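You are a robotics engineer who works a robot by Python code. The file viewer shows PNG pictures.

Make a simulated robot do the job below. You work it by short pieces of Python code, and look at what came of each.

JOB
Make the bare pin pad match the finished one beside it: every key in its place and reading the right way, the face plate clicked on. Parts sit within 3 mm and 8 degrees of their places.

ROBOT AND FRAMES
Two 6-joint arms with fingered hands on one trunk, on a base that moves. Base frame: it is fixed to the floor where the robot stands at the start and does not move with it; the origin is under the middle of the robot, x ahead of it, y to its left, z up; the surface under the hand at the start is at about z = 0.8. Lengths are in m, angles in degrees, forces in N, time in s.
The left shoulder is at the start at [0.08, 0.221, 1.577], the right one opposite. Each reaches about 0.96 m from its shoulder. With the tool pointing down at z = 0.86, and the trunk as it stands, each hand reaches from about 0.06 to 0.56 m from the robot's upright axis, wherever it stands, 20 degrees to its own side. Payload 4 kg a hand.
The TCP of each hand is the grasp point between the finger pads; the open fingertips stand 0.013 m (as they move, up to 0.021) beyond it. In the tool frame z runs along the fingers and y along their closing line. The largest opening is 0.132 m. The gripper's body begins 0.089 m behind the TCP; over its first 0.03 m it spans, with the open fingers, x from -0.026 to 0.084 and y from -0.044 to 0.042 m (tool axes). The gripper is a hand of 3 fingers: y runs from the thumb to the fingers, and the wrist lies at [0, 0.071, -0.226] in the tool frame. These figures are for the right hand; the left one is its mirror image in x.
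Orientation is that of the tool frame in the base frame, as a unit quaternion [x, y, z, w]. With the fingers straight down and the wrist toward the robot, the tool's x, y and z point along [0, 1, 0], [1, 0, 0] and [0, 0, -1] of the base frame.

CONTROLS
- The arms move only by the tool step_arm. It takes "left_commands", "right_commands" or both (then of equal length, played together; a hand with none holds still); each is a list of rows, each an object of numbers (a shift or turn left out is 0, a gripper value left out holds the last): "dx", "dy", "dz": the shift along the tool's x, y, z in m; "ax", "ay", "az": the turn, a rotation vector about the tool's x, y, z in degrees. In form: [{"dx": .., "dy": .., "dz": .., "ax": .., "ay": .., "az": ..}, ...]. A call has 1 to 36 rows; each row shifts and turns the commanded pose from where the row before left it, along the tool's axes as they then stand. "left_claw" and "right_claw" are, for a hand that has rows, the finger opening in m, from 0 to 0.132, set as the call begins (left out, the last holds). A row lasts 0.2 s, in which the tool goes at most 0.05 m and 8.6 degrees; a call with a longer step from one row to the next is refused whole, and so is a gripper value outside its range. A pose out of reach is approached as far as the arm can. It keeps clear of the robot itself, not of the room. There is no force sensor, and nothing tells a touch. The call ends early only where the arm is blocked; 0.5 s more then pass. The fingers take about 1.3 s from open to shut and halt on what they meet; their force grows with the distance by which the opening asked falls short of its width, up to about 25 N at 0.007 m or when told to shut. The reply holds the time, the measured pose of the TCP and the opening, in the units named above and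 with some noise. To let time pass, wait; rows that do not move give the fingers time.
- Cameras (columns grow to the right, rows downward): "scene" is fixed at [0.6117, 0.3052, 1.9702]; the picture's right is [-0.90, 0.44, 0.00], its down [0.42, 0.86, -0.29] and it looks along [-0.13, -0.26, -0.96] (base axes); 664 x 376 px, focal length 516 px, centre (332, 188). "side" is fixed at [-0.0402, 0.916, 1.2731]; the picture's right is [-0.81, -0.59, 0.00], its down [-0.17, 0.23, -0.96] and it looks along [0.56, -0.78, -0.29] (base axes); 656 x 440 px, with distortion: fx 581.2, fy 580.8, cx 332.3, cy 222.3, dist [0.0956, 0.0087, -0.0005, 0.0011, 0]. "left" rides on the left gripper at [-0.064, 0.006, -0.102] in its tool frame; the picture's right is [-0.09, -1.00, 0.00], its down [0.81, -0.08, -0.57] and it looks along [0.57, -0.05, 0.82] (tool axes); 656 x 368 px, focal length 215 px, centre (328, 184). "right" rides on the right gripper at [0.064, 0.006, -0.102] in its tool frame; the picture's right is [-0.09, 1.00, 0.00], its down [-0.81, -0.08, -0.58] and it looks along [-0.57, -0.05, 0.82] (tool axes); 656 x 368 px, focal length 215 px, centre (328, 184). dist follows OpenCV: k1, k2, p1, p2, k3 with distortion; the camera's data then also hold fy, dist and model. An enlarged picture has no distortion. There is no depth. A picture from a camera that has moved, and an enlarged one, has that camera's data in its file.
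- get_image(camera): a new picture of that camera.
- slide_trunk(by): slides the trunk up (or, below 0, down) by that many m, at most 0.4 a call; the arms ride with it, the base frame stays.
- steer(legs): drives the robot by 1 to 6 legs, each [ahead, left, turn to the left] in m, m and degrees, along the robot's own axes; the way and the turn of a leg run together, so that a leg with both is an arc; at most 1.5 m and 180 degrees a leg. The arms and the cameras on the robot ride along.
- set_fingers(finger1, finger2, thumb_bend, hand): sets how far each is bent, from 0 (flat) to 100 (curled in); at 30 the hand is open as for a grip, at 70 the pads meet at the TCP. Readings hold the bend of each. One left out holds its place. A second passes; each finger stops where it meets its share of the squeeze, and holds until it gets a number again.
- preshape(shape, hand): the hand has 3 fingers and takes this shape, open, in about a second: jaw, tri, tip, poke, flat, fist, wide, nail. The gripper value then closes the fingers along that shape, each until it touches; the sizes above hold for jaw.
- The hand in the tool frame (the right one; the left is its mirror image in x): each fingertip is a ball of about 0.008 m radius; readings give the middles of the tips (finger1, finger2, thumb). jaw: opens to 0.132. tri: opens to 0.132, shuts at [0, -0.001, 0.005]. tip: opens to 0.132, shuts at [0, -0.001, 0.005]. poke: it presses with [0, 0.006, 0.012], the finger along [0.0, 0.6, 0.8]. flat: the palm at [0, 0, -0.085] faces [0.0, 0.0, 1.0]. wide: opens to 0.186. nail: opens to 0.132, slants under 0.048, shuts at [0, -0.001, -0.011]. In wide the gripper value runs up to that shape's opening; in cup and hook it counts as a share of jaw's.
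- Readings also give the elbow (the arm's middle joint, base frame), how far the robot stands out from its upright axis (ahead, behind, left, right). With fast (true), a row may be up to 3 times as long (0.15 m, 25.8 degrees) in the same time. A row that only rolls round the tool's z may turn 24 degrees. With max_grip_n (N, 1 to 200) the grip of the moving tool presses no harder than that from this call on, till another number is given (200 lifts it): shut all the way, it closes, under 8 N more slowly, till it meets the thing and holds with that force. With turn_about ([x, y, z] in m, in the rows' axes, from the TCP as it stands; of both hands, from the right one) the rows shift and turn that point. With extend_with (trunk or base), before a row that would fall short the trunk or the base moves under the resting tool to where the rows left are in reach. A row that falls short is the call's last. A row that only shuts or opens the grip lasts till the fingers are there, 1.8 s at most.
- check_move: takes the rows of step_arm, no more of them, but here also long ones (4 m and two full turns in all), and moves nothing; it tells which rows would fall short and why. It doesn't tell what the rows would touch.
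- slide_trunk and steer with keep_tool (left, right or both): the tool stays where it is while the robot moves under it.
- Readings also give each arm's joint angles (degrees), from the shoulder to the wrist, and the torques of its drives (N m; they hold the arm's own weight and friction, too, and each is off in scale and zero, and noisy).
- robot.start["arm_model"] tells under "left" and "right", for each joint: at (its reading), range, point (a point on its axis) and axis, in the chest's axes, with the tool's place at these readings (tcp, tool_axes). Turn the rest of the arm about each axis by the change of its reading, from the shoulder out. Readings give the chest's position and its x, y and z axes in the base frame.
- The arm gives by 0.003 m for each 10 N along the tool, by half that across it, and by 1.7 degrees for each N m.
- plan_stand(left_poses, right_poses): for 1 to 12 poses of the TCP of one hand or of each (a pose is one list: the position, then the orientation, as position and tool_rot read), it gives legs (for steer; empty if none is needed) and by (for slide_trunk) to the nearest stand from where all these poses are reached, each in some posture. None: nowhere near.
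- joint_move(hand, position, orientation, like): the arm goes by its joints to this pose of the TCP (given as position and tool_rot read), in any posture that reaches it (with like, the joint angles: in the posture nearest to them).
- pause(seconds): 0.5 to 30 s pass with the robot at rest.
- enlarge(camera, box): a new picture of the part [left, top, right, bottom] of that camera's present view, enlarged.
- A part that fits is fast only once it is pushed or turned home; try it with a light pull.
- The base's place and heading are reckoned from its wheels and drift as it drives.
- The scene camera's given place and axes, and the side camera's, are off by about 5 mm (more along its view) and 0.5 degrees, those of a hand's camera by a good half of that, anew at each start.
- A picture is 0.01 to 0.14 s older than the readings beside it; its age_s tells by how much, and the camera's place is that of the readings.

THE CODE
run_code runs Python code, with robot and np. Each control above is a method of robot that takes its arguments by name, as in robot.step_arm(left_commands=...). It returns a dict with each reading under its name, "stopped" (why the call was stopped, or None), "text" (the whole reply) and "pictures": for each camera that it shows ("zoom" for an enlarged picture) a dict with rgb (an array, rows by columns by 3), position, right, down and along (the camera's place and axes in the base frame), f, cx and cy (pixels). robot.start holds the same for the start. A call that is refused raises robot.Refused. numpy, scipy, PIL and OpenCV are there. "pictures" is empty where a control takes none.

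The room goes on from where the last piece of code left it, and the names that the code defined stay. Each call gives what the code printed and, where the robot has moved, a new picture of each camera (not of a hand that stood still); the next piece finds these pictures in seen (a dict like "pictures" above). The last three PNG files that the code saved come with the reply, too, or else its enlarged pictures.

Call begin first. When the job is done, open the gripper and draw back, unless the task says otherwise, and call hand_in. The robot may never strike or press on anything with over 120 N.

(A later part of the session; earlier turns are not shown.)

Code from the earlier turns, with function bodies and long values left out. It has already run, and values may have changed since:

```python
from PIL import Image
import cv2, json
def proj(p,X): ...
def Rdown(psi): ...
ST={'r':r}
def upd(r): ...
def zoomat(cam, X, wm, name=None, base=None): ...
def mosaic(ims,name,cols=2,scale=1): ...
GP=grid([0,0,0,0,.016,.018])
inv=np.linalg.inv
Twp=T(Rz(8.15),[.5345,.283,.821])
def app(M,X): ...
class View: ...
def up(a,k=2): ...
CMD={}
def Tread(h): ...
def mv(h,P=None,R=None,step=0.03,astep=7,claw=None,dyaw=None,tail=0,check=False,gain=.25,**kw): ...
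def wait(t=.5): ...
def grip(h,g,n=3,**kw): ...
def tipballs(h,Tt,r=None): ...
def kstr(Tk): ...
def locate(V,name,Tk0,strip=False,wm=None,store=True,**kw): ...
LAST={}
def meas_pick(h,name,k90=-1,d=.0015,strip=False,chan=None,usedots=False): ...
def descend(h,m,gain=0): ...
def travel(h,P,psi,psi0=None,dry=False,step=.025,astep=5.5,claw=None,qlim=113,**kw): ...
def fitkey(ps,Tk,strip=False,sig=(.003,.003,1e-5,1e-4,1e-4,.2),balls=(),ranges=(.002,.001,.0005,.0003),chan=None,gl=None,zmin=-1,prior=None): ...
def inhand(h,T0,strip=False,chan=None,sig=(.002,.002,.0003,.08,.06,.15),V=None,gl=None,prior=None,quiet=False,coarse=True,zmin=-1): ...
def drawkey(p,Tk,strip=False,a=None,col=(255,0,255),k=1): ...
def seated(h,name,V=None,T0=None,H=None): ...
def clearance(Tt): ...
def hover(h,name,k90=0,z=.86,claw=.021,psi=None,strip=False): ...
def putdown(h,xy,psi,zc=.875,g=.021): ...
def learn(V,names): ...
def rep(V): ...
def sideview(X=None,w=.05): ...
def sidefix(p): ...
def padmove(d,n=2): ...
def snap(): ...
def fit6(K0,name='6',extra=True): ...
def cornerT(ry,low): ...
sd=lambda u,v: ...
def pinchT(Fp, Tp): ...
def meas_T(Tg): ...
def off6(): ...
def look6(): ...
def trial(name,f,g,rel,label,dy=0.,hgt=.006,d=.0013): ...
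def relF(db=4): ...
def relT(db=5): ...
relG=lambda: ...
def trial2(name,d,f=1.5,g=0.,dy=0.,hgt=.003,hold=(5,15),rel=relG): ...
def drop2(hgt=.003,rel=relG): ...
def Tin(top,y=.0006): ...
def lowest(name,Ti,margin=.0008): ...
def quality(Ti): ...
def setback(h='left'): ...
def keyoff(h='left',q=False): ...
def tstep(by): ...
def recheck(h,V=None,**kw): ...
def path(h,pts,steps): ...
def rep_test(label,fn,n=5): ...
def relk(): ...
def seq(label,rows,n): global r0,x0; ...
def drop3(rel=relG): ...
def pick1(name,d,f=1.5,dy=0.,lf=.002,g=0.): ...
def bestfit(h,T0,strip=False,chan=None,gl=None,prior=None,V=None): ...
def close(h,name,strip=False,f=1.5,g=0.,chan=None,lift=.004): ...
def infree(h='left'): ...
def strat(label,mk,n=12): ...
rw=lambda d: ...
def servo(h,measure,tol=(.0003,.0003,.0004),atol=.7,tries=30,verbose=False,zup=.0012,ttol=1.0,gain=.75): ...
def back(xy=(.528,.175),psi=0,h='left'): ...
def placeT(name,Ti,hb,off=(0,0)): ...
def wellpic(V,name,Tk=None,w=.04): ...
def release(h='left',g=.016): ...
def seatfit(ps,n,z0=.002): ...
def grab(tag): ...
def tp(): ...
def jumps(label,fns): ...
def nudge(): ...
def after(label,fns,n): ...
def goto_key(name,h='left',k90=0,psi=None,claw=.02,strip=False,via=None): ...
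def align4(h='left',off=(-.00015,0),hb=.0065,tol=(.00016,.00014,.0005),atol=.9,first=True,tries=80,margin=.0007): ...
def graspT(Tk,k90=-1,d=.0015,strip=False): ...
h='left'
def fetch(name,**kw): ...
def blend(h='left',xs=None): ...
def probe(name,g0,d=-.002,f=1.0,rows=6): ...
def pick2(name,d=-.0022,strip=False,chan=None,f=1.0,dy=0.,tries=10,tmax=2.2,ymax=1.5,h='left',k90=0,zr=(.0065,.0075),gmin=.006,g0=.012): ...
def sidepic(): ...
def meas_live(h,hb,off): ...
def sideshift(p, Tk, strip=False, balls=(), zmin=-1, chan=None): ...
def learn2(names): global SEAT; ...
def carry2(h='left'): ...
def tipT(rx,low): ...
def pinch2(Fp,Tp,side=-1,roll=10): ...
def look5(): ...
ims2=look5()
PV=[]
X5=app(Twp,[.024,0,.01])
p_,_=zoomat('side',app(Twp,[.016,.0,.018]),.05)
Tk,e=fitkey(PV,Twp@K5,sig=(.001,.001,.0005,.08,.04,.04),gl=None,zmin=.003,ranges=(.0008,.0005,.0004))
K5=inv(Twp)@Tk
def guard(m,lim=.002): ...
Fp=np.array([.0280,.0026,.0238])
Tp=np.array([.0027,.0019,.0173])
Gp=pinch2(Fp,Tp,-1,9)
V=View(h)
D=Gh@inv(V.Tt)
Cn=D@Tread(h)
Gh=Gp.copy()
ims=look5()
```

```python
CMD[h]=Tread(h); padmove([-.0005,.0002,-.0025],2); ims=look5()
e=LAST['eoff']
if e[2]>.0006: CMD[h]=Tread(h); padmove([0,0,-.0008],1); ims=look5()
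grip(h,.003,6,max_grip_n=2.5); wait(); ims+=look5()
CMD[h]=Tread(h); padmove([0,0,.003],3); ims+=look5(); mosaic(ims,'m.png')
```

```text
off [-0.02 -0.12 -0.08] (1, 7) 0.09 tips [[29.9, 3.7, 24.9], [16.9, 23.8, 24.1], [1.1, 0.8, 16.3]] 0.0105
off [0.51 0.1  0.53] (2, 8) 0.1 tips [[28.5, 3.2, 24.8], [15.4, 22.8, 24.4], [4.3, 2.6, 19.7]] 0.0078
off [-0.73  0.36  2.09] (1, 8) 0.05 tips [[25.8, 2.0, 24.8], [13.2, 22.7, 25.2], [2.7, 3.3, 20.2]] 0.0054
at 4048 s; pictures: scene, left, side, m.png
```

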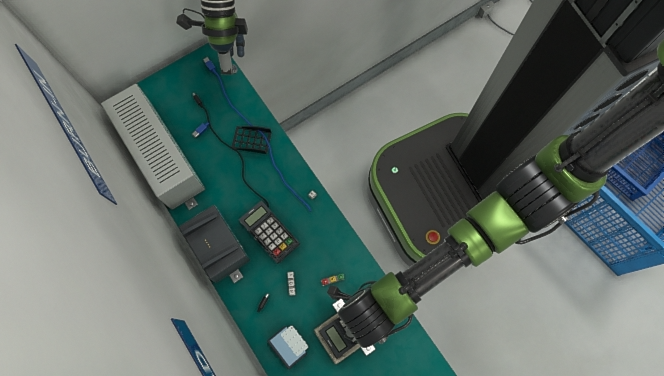

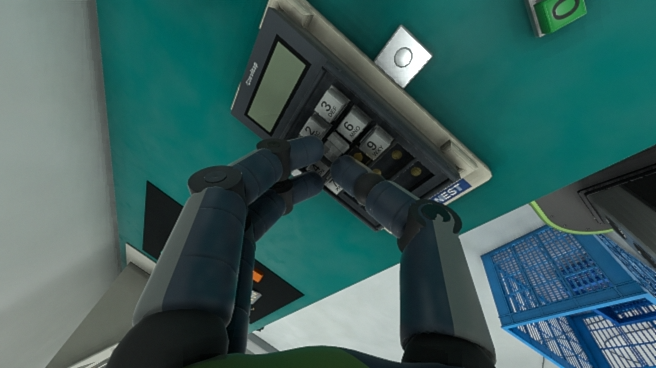

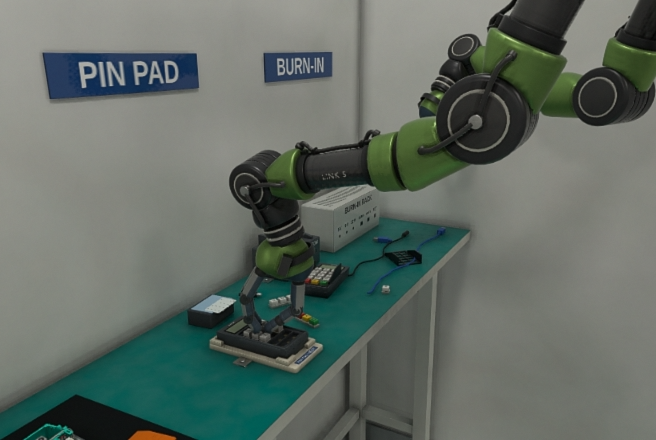

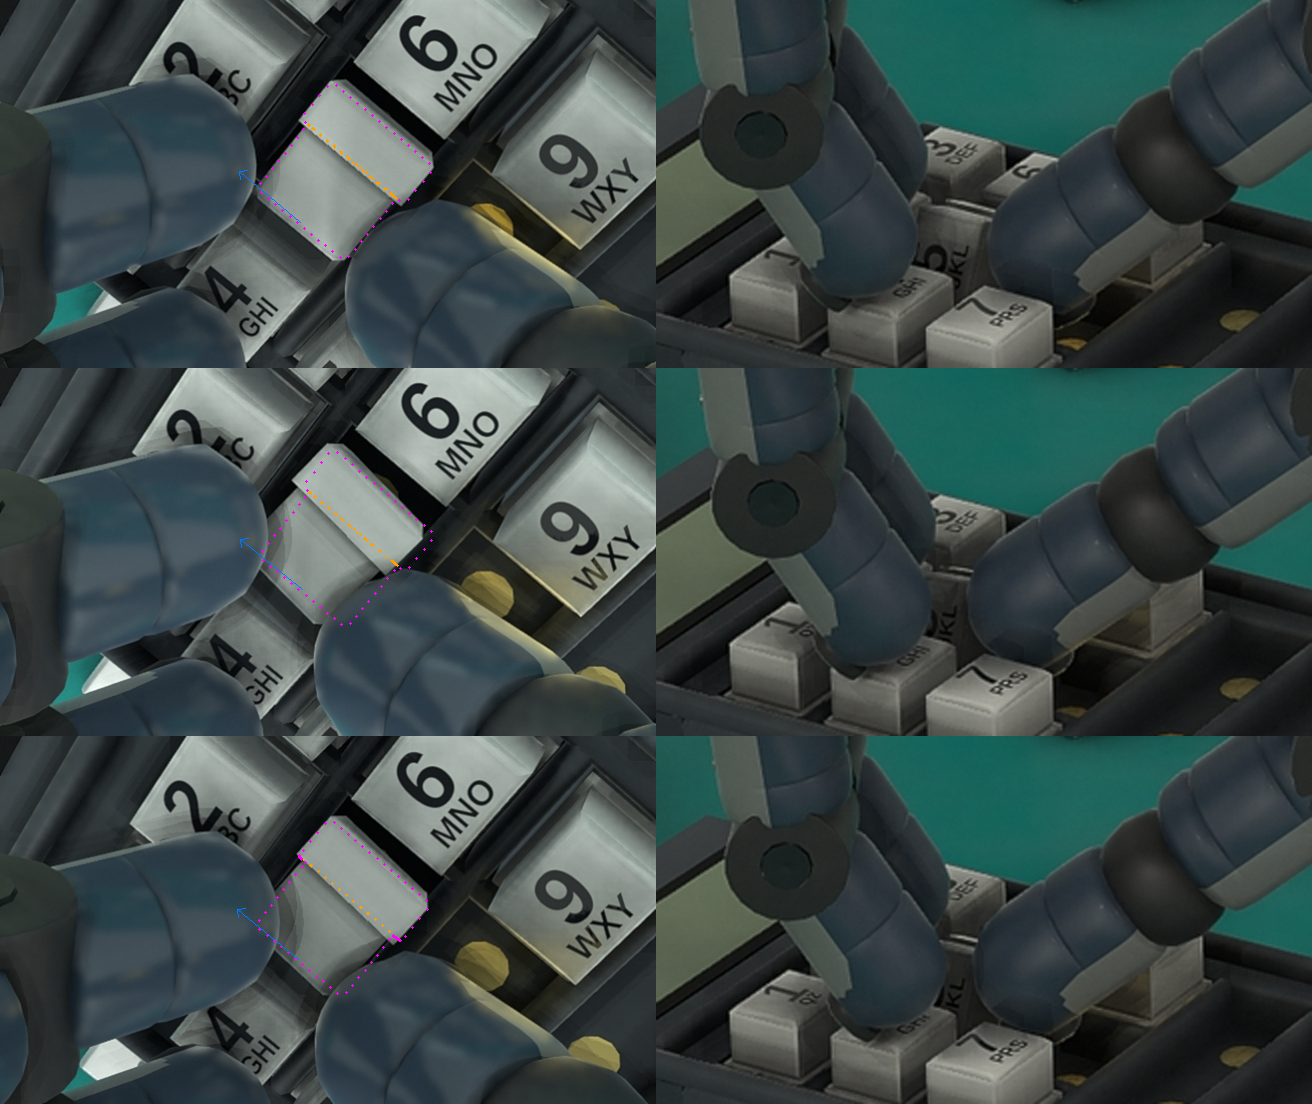

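```python
import inspect, linecache
ims=look5(); CMD[h]=Tread(h); padmove([0,0,.003],3); ims+=look5(); mosaic(ims,'m.png')
```

```text
off [-0.73  0.36  2.1 ] (1, 8) 0.06 tips [[25.8, 2.0, 24.8], [13.2, 22.7, 25.2], [2.7, 3.3, 20.2]] 0.0054
off [0.19 0.39 5.86] (2, 9) 0.08 tips [[27.0, 1.4, 28.7], [14.9, 23.5, 29.8], [4.5, 3.0, 23.8]] 0.0017
at 4050 s; pictures: scene, left, side, m.png
```

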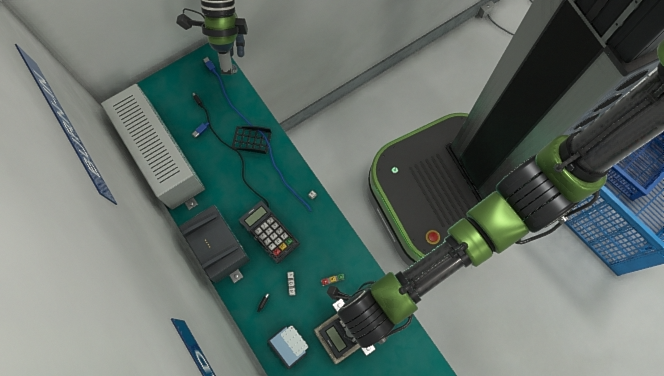

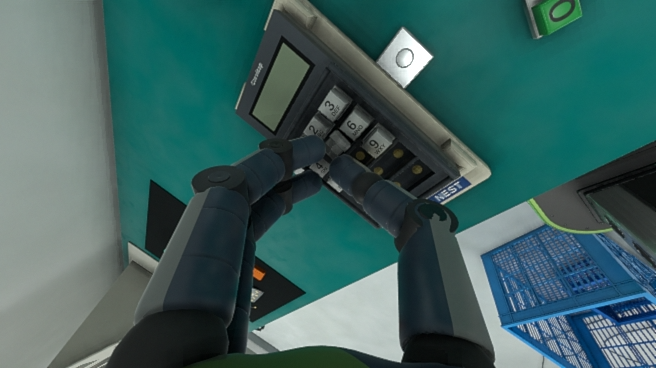

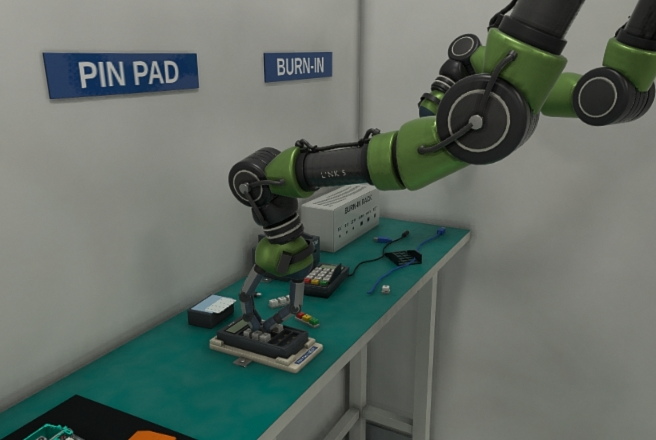

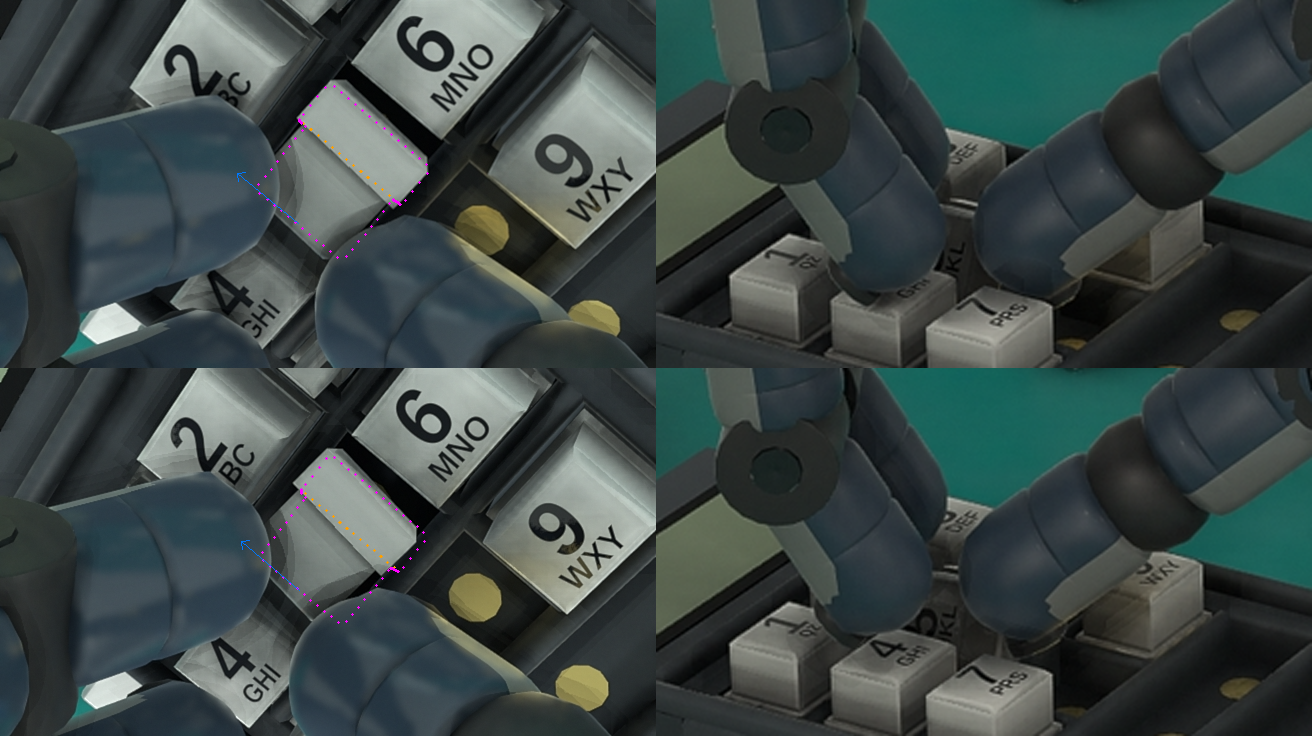

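```python
CMD[h]=Tread(h); padmove([0,0,.02],4); grip(h,.02,4,max_grip_n=200)
print(K5)
print(Tread(h)[:3,3])
```

```text
[[ 1.     -0.0048 -0.0032  0.016 ]
 [ 0.0051  0.4883  0.8727 -0.0045]
 [-0.0027 -0.8727  0.4883  0.0063]
 [ 0.      0.      0.      1.    ]]
[0.5452 0.293  0.8708]
at 4053 s; pictures: scene, left, side
```

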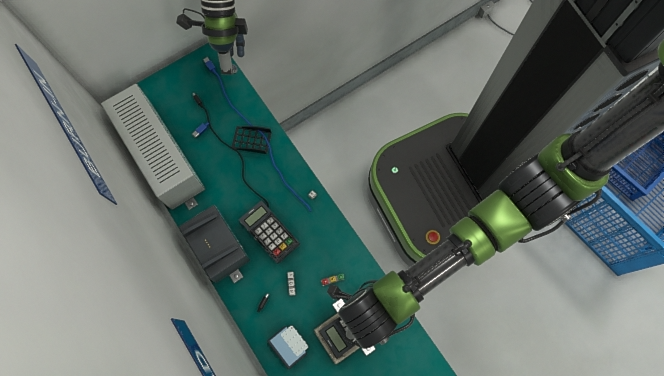

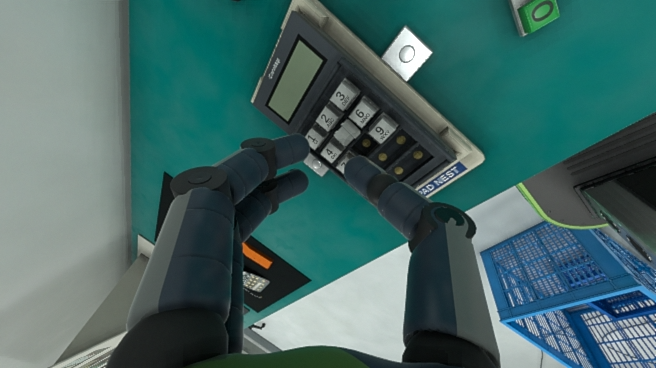

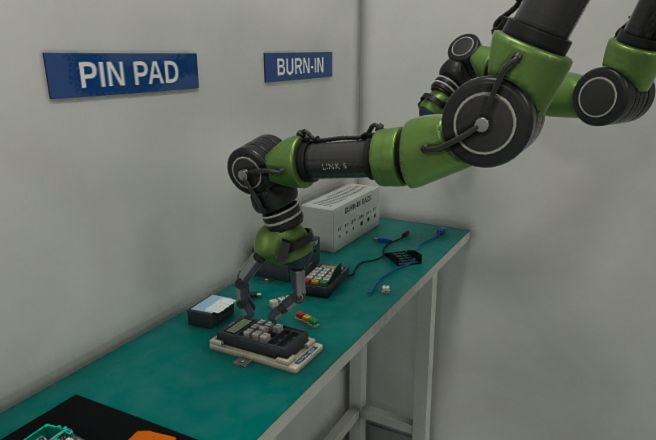

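```python
mv(h,[.55,.285,.885],Rdown(37),step=.006,astep=3,gain=0,check=True); wait()
ims=[]
r=upd(robot.preshape(shape='nail',hand='left')); print(r['text'][:1500])
for g in (.03,.016,.008):
    grip(h,g,6); wait(); print(g,ST['r']['left_fingertips'],ST['r']['left_finger_gap'])
    Tt=Tread(h); c=app(Tt,[0,0,-.008])
    p,_=zoomat('side',c,.07); ims.append(up(p['rgb'][36:404],1))
    p,_=zoomat('left',c,.07); ims.append(p['rgb'])
mosaic(ims,'m.png')
```

```text
clock: 4056.5
left_position: [0.548, 0.2858, 0.8848]
left_tool_rot: [0.448, 0.894, 0.003, 0.0]
left_finger_gap: 0.1302
left_shape: nail
left_bend: [31.0, 31.0, 31.0]
left_fingertips: [[-0.0115, 0.0734, 0.0058], [0.0113, 0.0719, 0.0061], [0.0, -0.0736, 0.0042]]
left_joint angles: [11.4, 28.4, 0.0, 47.2, 17.0, -111.6, 26.6]
left_joint torques: [0.1, 17.29, -0.14, 5.62, 0.23, -0.4, 0.08]
left_elbow: [0.2891, 0.2648, 1.2325]
right_position: [0.5418, -0.2995, 1.0229]
right_tool_rot: [0.966, -0.259, -0.002, -0.001]
right_finger_gap: 0.0194
right_shape: tip
right_bend: [64.0, 64.0, 64.0]
right_fingertips: [[0.0117, 0.018, 0.0053], [-0.012, 0.0188, 0.0055], [-0.0005, -0.0196, 0.0041]]
right_joint angles: [18.4, 11.0, 0.0, 96.5, 39.3, -96.1, 110.1]
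right_joint torques: [-1.65, 15.73, 1.27, 9.75, 0.54, 0.42, -0.03]
right_elbow: [0.1843, -0.2558, 1.1864]
trunk travel left (down, up): [-0.798, 0.042]
robot x, y, heading: [-0.0007, 0.0, -0.0]
stands out: [0.668, 0.29, 0.379, 0.423]
chest position: [0.004, -0.0005, 1.5459]
chest axes: [[1.0, 0.0, -0.0027], [0.0, 1.0, 0.0], [0.0027, 0.0, 1.0]]
0.03 [[-0.0121, 0.0238, -0.0106], [0.0124, 0.023, -0.0101], [-0.0007, -0.0239, -0.0116]] 0.0302
0.016 [[-0.0118, 0.0157, -0.0117], [0.0119, 0.0164, -0.0105], [0.0006, -0.0167, -0.0117]] 0.0149
0.008 [[-0.0124, 0.0117, -0.011], [0.0116, 0.0121, -0.0115], [0.0002, -0.0124, -0.0122]] 0.0074
at 4065 s; pictures: scene, left, side, m.png
```

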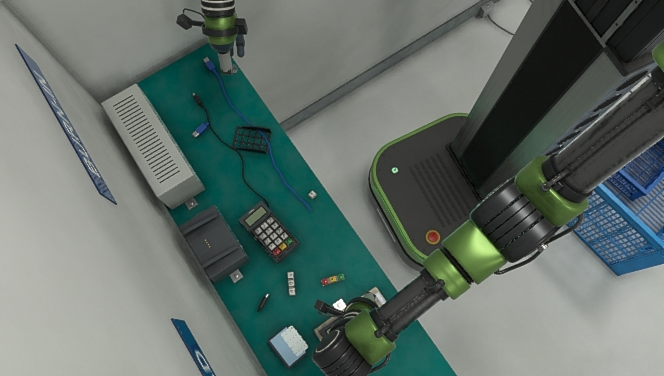

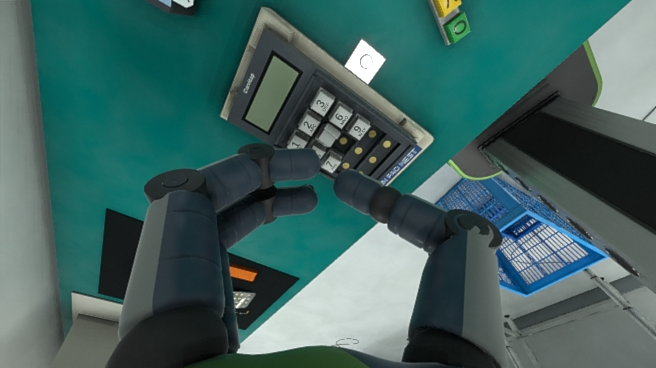

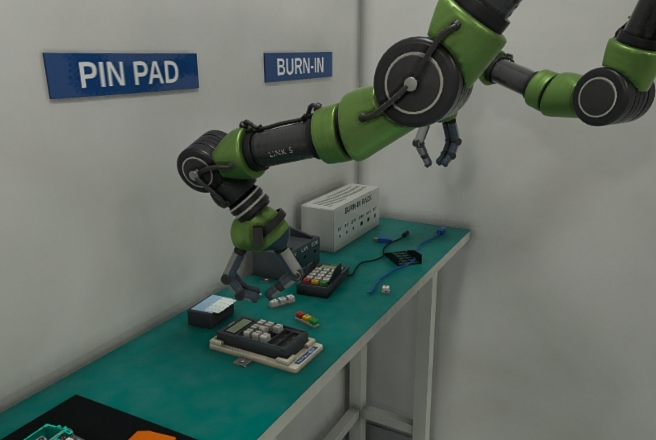

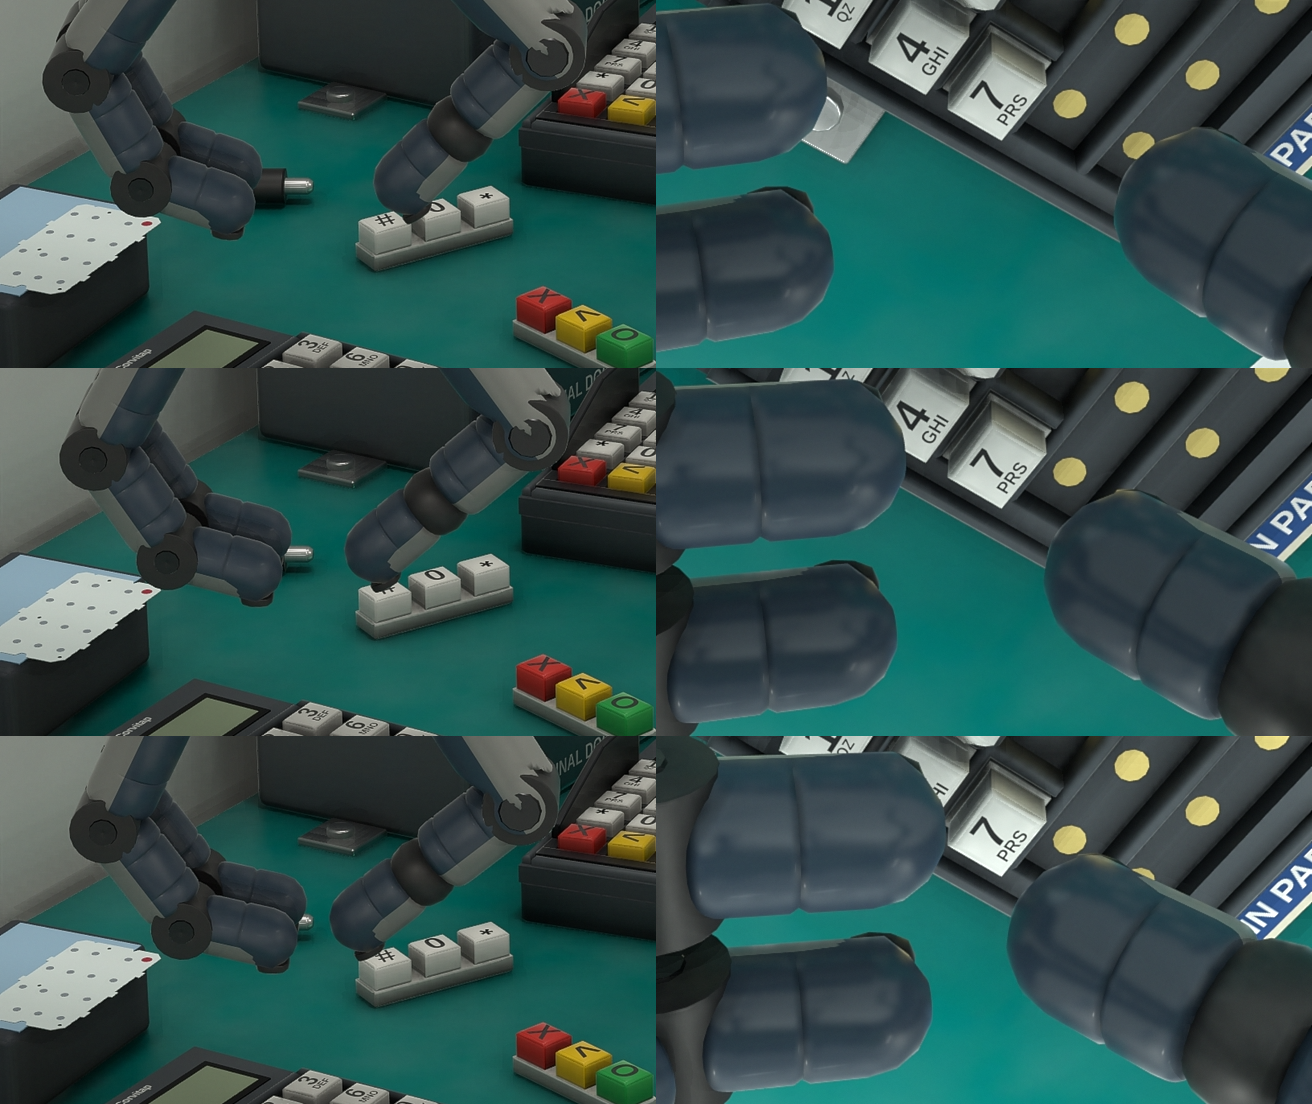

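```python
def avgzoom(cam,X,wm,n=6):
    p,_=zoomat(cam,X,wm); A=[p['rgb'].astype(float)]
    b=robot.get_image(camera=cam)['pictures'][cam]
    for i in range(n-1):
        q,_=zoomat(cam,X,wm,base=b)
        if abs(q['cx']-p['cx'])<.01 and abs(q['cy']-p['cy'])<.01: A.append(q['rgb'].astype(float))
    p=dict(p); p['rgb']=np.mean(A,0); return p
def tipsavg(n=8):
    A=[]
    for i in range(n): wait(); A.append(ST['r'][h+'_fingertips'])
    return np.mean(A,0)
tp=tipsavg(); print(tp*1000)
Tt=Tread(h); p=avgzoom('side',app(Tt,[0,0,-.008]),.07)
def crop(p,X,w=80,hh=45,k=8,gam=.6):
    u,v=proj(p,X)[0]; u0,v0=int(u-w/2),int(v-hh/2)
    a=np.clip(p['rgb'][v0:v0+hh,u0:u0+w]/255,0,1)**gam*255
    a=cv2.resize(a.astype(np.uint8),None,fx=k,fy=k,interpolation=cv2.INTER_CUBIC)
    return a,(lambda Y:(proj(p,Y)-[u0,v0]+.5)*k-.5)
a,f=crop(p,app(Tt,[0,0,-.008]),200,110,6)
for t in tp:
    u=f(app(Tt,t))[0]; cv2.circle(a,(int(u[0]),int(u[1])),3,(255,0,0),-1)
    rr=.008*p['f']/((app(Tt,t)-p['position'])@p['along'])*6; cv2.circle(a,(int(u[0]),int(u[1])),int(rr),(255,0,0),1)
print(rr/8,'px/mm', Tt[:3,:3].T@(Tt[:3,3]-p['position']))
Image.fromarray(a).save('a.png')
```

```text
[[-12.4  11.7 -11. ]
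 [ 11.6  12.1 -11.5]
 [  0.2 -12.4 -12.2]]
22.51702498001887 px/mm [-0.858   0.092   0.3865]
at 4069 s; pictures: scene, side, a.png
```

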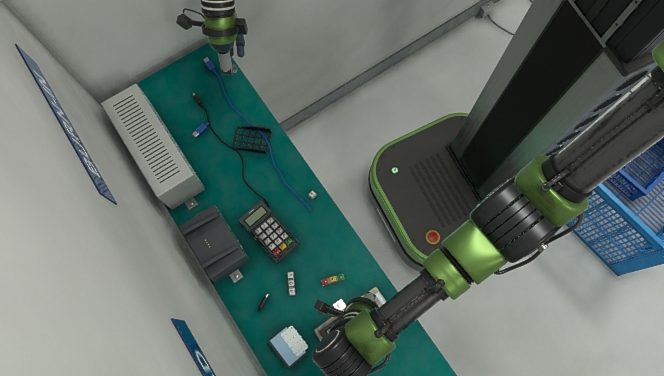

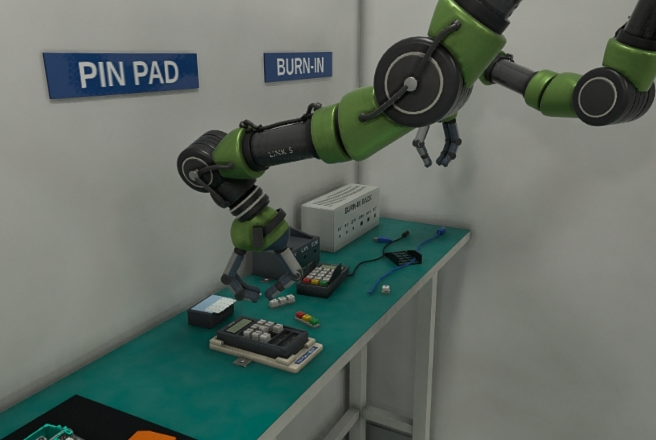

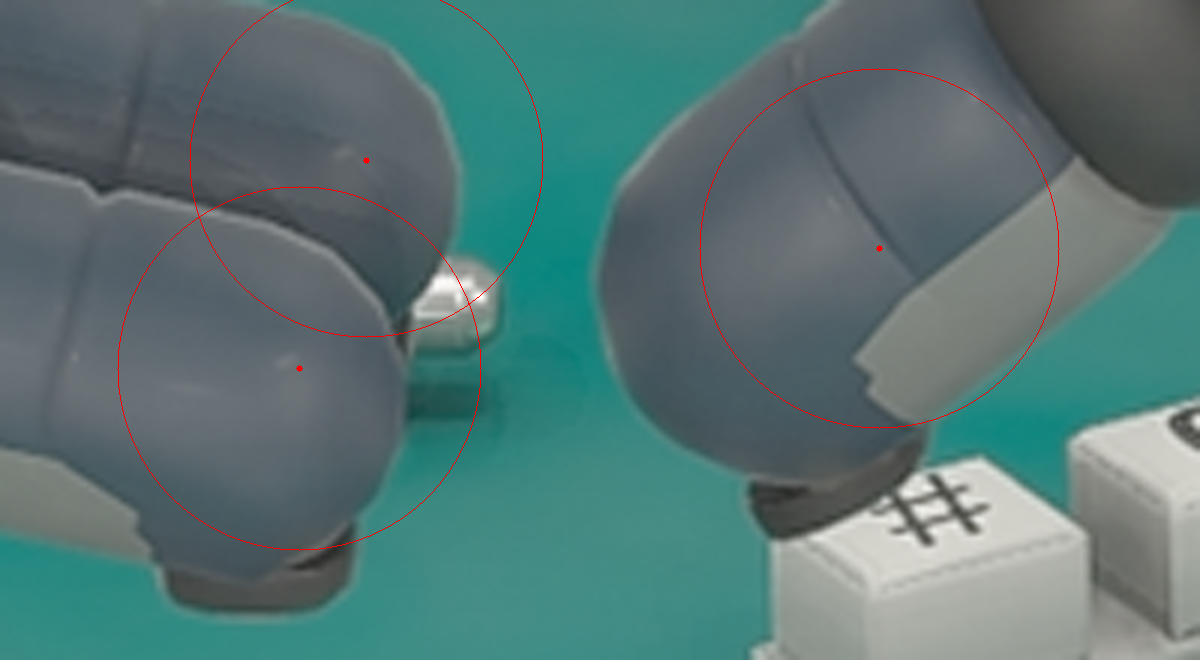

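```python
def findsrc(key,last=True,n=60):
    res=[]
    for i in range(1,400):
        L=linecache.getlines('code%d'%i)
        for j,l in enumerate(L):
            if l.startswith(key):
                k=j+1
                while k<len(L) and (L[k].startswith(' ') or L[k].strip()==''): k+=1
                res.append((i,''.join(L[j:k])))
    return res[-1] if last else res
print(findsrc('class View')[1])
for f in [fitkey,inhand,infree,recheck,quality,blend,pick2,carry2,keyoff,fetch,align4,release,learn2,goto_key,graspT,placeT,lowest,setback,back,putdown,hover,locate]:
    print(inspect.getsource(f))
```

```text
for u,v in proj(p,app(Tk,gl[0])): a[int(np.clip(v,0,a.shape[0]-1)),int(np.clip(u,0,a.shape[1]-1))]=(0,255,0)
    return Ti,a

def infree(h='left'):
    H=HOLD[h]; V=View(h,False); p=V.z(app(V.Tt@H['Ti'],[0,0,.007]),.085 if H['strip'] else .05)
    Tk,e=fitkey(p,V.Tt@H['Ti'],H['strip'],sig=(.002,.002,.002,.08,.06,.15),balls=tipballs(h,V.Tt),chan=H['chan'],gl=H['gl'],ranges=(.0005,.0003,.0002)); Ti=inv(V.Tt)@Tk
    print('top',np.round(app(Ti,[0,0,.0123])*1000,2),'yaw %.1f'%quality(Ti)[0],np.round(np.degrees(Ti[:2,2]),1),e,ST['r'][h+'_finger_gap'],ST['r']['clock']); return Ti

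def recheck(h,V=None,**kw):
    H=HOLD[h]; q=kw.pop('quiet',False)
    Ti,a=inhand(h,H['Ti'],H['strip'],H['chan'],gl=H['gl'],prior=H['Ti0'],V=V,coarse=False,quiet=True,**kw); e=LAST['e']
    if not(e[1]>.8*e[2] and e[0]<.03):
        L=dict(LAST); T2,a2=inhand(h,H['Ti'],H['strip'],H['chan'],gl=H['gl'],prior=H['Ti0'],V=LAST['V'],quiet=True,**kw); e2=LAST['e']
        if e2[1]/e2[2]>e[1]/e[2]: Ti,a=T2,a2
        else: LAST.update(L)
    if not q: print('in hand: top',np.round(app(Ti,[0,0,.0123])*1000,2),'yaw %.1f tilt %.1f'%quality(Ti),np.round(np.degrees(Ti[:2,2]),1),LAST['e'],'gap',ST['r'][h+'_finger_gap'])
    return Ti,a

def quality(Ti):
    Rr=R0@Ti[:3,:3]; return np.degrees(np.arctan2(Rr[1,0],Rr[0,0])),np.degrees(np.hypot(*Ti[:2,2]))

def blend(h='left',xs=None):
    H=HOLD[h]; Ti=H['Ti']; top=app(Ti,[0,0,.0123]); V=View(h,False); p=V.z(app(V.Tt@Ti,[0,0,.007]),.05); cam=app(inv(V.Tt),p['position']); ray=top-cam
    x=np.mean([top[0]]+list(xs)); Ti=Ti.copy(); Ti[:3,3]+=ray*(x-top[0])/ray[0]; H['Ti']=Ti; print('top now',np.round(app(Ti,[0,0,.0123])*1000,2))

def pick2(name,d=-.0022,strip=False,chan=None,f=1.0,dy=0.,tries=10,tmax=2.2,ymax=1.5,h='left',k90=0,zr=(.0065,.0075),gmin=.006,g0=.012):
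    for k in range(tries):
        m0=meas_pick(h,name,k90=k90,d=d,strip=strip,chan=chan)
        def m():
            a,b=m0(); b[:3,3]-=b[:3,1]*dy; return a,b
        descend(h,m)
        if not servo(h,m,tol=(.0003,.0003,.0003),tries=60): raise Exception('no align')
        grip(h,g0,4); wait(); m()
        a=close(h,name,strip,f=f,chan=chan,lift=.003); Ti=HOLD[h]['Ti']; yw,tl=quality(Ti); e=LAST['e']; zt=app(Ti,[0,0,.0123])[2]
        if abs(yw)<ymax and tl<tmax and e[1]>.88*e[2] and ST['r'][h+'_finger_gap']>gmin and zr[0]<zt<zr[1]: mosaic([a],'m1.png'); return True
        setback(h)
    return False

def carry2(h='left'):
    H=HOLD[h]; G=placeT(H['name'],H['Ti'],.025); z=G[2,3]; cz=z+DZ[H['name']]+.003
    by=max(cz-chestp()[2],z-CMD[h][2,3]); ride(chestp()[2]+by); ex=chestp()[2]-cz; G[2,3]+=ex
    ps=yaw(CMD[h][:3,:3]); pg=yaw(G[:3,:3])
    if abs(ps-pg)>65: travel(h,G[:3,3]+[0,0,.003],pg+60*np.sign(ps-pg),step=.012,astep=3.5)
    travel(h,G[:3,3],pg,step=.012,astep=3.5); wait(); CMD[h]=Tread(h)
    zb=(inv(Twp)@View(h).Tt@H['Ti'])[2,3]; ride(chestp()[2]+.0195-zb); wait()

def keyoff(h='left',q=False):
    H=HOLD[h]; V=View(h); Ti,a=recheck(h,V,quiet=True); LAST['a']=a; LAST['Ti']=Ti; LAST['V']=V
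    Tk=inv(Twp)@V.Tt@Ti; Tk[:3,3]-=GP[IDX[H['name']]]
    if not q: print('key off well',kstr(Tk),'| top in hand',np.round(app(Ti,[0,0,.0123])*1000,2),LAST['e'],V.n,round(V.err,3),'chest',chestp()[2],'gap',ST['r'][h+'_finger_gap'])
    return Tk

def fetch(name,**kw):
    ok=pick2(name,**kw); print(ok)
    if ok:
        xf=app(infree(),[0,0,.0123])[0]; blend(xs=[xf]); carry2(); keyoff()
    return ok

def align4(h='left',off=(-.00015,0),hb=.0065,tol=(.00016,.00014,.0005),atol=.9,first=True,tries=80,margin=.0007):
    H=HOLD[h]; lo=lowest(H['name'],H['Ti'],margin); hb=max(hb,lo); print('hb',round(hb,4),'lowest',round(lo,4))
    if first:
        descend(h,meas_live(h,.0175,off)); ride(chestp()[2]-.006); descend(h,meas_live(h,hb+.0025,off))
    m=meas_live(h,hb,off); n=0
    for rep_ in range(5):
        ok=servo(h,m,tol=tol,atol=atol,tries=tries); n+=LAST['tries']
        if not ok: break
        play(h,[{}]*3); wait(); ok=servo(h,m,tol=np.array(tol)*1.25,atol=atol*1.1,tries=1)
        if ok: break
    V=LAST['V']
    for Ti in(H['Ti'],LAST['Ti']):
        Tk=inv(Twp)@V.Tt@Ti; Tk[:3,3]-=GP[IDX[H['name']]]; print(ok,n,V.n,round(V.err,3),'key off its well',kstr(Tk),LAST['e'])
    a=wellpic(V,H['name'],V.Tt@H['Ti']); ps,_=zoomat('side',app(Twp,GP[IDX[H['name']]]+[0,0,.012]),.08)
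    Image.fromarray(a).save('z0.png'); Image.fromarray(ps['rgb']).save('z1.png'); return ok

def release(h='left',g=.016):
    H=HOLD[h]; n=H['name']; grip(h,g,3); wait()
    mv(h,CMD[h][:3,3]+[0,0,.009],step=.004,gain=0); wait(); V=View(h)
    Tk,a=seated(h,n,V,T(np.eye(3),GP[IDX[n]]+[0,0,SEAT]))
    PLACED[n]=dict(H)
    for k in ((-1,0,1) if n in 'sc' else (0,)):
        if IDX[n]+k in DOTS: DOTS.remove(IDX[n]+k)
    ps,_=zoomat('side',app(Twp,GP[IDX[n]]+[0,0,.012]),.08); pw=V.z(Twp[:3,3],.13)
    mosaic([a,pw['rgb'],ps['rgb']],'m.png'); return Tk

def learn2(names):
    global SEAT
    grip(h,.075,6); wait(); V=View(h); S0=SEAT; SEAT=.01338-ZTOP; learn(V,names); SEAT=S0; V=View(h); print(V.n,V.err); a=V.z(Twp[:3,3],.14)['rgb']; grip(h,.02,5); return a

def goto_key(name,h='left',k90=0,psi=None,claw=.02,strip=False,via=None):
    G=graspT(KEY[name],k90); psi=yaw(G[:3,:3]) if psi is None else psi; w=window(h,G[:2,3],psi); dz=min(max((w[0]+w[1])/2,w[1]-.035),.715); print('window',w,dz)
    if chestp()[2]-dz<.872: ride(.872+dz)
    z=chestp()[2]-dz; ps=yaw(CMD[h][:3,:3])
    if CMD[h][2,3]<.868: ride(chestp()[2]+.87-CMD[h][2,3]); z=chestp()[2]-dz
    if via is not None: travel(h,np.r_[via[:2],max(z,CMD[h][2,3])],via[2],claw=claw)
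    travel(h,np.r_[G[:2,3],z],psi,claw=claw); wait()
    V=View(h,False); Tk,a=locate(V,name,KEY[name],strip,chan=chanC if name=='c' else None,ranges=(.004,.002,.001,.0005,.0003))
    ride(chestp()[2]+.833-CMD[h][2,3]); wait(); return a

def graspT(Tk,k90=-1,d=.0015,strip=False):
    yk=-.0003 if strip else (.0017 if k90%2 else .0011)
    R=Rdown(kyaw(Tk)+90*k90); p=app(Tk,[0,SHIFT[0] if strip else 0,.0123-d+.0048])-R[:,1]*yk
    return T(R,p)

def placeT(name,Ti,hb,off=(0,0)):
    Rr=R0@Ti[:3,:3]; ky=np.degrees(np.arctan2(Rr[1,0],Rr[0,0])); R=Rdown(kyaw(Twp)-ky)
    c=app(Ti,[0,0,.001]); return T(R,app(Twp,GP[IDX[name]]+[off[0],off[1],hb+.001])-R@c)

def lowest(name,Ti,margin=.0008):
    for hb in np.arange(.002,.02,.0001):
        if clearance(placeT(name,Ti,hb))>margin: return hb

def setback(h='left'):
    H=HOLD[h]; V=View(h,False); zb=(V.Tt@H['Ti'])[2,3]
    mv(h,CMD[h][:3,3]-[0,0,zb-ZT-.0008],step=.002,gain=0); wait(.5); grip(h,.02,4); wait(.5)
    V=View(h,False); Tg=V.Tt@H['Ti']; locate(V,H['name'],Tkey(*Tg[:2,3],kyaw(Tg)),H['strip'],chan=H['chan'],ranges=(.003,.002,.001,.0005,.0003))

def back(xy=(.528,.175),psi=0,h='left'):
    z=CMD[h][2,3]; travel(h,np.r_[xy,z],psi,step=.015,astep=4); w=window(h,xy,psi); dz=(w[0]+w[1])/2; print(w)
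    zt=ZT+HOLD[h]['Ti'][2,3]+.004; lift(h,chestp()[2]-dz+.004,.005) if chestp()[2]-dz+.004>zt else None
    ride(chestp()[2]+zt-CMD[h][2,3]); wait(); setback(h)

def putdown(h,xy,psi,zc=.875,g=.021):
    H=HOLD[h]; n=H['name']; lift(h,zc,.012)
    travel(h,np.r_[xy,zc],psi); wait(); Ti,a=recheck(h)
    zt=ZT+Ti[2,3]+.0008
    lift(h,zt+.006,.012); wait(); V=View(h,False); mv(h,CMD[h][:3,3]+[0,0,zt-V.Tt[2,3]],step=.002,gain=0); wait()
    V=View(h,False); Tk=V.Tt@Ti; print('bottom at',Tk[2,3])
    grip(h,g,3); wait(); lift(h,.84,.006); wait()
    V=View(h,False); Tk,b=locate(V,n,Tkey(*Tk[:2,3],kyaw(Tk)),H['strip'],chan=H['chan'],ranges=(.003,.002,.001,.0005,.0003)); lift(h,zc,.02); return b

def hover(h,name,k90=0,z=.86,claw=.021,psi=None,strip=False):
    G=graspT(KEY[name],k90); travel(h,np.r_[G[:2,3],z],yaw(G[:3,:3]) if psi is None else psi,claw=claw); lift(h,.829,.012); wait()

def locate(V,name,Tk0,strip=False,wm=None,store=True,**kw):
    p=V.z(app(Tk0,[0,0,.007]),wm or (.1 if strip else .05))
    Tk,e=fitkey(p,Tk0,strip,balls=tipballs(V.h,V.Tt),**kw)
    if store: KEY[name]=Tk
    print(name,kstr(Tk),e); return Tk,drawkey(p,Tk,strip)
at 4069 s; pictures: none, as the robot has not moved
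```

```python
print(findsrc('class View')[1])
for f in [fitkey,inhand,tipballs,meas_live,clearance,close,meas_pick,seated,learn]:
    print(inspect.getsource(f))
```

```text
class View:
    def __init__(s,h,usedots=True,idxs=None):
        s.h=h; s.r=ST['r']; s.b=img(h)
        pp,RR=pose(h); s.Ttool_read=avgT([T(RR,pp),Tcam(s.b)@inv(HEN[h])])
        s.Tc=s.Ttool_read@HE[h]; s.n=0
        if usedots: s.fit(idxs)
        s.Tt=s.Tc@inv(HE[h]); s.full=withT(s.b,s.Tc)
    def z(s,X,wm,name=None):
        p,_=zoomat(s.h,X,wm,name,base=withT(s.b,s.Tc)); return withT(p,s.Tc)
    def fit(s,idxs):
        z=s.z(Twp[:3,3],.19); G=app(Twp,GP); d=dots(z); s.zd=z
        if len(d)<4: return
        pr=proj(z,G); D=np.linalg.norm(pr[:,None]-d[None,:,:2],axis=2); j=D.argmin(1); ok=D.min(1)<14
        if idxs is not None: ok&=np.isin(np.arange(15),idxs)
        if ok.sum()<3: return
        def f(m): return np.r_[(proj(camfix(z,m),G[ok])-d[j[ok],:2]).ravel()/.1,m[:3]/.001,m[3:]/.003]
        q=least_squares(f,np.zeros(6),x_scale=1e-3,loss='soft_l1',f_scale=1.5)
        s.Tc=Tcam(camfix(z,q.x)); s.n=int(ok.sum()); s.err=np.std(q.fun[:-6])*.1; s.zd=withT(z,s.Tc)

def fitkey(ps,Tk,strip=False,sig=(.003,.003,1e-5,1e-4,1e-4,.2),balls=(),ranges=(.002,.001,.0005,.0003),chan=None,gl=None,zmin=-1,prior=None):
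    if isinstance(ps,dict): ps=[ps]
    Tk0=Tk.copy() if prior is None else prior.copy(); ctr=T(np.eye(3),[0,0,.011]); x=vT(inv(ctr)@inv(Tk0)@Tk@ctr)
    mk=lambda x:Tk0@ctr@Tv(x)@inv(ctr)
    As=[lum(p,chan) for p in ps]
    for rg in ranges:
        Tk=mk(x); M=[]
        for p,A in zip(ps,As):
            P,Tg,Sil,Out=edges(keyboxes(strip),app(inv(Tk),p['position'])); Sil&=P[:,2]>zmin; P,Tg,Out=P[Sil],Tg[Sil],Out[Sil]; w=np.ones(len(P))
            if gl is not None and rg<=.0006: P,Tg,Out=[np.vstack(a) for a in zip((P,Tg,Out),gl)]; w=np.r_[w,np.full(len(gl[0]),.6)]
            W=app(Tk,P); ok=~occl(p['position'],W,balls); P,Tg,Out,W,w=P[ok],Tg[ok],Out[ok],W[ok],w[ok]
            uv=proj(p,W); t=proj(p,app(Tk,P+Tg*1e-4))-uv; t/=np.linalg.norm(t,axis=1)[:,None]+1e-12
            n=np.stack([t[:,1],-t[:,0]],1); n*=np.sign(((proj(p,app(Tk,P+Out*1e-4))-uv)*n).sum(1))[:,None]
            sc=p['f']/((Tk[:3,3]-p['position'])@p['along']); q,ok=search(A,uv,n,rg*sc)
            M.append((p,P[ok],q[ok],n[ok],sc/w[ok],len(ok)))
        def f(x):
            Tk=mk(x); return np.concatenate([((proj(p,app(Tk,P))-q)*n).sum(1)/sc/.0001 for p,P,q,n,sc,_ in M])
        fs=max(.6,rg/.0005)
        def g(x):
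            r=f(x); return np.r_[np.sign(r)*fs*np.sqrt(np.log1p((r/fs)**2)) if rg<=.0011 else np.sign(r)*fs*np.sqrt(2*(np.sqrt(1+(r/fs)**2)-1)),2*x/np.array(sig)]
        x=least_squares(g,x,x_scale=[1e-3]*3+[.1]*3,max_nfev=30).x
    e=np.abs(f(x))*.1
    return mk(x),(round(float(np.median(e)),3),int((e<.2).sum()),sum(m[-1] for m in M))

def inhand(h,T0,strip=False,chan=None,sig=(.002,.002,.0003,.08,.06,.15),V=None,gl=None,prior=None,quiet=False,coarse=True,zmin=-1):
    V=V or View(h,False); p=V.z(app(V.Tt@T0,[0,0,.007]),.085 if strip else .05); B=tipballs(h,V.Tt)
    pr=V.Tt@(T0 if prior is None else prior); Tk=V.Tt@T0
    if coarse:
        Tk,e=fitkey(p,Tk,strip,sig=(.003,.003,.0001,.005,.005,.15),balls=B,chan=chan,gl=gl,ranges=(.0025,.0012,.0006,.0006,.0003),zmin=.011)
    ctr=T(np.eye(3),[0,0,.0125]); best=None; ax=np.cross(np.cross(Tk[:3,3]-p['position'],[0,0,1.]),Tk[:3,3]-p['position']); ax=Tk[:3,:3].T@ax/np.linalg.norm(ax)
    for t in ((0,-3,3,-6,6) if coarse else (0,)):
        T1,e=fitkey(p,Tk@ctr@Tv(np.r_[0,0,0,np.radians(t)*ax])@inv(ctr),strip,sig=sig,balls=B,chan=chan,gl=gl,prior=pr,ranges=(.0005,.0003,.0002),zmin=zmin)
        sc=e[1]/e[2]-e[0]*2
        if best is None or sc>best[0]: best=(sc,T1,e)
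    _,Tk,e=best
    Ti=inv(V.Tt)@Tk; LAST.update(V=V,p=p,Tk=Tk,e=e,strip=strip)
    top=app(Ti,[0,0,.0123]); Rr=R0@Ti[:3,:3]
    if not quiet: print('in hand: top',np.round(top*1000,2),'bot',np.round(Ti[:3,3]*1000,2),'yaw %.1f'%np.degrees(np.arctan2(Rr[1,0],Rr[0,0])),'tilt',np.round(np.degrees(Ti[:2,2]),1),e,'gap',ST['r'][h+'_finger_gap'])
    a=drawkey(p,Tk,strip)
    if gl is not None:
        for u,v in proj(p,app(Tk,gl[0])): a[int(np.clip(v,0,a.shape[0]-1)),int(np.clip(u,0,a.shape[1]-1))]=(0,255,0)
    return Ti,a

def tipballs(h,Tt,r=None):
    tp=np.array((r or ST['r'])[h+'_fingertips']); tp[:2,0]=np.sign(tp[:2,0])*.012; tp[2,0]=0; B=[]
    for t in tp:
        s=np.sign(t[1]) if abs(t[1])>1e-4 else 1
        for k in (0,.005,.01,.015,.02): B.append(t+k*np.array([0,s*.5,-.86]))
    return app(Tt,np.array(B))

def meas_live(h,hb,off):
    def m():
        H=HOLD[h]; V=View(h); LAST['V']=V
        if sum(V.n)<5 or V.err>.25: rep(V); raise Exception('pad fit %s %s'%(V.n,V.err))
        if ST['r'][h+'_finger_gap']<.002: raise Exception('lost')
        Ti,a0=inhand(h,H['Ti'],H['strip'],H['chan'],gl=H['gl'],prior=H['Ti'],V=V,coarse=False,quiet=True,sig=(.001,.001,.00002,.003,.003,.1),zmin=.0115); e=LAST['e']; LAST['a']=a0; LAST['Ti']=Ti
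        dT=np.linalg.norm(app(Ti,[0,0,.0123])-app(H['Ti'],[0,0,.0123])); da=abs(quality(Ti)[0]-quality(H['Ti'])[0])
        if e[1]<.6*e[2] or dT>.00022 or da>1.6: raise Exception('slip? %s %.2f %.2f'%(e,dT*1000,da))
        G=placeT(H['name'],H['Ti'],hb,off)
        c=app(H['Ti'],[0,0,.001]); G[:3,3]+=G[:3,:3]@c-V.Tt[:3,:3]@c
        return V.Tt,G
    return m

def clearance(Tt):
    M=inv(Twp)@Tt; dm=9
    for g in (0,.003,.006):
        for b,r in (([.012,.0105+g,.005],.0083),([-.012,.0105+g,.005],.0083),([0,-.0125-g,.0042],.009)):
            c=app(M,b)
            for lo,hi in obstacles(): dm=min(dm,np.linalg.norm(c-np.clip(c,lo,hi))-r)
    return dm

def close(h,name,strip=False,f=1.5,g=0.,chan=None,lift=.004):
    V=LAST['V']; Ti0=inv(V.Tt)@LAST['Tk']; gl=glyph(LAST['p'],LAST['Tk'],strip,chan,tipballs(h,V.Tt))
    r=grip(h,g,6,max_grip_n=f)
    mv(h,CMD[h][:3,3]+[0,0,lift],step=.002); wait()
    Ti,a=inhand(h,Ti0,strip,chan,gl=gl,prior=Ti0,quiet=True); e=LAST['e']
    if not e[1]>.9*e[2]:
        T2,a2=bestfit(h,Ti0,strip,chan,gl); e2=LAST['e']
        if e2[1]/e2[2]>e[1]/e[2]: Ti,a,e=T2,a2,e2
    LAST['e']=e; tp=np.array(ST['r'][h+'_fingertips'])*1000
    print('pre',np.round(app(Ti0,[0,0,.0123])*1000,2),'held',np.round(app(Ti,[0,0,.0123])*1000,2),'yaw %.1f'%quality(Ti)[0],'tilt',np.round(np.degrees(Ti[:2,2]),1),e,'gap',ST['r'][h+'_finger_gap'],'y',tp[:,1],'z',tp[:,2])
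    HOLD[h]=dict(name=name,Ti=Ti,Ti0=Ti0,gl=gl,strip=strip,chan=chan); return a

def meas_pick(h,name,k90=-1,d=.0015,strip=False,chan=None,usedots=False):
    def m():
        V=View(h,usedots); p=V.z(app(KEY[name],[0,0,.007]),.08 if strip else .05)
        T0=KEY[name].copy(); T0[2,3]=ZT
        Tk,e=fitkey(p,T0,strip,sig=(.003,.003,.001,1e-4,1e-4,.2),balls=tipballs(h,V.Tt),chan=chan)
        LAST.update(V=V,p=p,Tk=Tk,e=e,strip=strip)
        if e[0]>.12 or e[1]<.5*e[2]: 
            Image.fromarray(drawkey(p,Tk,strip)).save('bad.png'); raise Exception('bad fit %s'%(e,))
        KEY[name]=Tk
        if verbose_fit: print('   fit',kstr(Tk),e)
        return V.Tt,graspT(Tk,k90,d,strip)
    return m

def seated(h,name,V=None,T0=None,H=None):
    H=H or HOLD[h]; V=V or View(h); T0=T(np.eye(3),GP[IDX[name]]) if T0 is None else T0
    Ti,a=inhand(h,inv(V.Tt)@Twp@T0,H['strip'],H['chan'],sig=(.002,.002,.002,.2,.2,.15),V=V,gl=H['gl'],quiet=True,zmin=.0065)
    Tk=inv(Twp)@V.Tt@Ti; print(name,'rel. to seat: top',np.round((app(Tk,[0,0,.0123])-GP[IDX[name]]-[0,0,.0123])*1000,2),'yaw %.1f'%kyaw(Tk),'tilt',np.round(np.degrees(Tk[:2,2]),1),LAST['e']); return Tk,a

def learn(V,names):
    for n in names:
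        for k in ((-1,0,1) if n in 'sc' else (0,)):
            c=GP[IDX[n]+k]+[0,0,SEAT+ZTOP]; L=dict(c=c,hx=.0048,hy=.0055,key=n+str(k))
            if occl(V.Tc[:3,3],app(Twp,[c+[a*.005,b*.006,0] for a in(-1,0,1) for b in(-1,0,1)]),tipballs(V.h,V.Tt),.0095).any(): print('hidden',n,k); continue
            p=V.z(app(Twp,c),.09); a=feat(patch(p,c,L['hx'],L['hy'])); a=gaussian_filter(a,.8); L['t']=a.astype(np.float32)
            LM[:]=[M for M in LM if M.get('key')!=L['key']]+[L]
at 4069 s; pictures: none, as the robot has not moved
```

```python
grip(h,.07,6); CMD[h]=Tread(h); mv(h,[.55,.29,.868],Rdown(37),step=.006,gain=0,check=True); wait()
V=View(h); print(V.n,V.err); PV=V.z(app(Twp,GP[4]+[0,0,.012]),.05)
K=K5.copy(); K[0,3]+=.0008
Tk,e=fitkey(PV,Twp@K,sig=(.001,.001,.0005,.08,.04,.08),gl=None,zmin=.003,ranges=(.001,.0008,.0005,.0004)); K5n=inv(Twp)@Tk; print(kstr(K5n),e,np.degrees(np.arctan2(K5n[1,2],K5n[2,2])))
print(app(K5n,[[.0055,-.0065,.0123],[-.0055,-.0065,.0123]])*1000)
ps,_=zoomat('side',app(Twp,[.016,.0,.012]),.05)
mosaic([drawkey(PV,Tk),PV['rgb'],up(ps['rgb'][128:312,164:492],2)],'m.png')
```

```text
(6, 14) 0.102
[15.75 -4.34  6.19] yaw -5.1 tilt [ 4.1 49.6] (0.033, 125, 133) 60.1365567671892
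[[21.7718  2.5961 18.    ]
 [10.8161  3.575  17.8851]]
at 4072 s; pictures: scene, left, side, m.png
```

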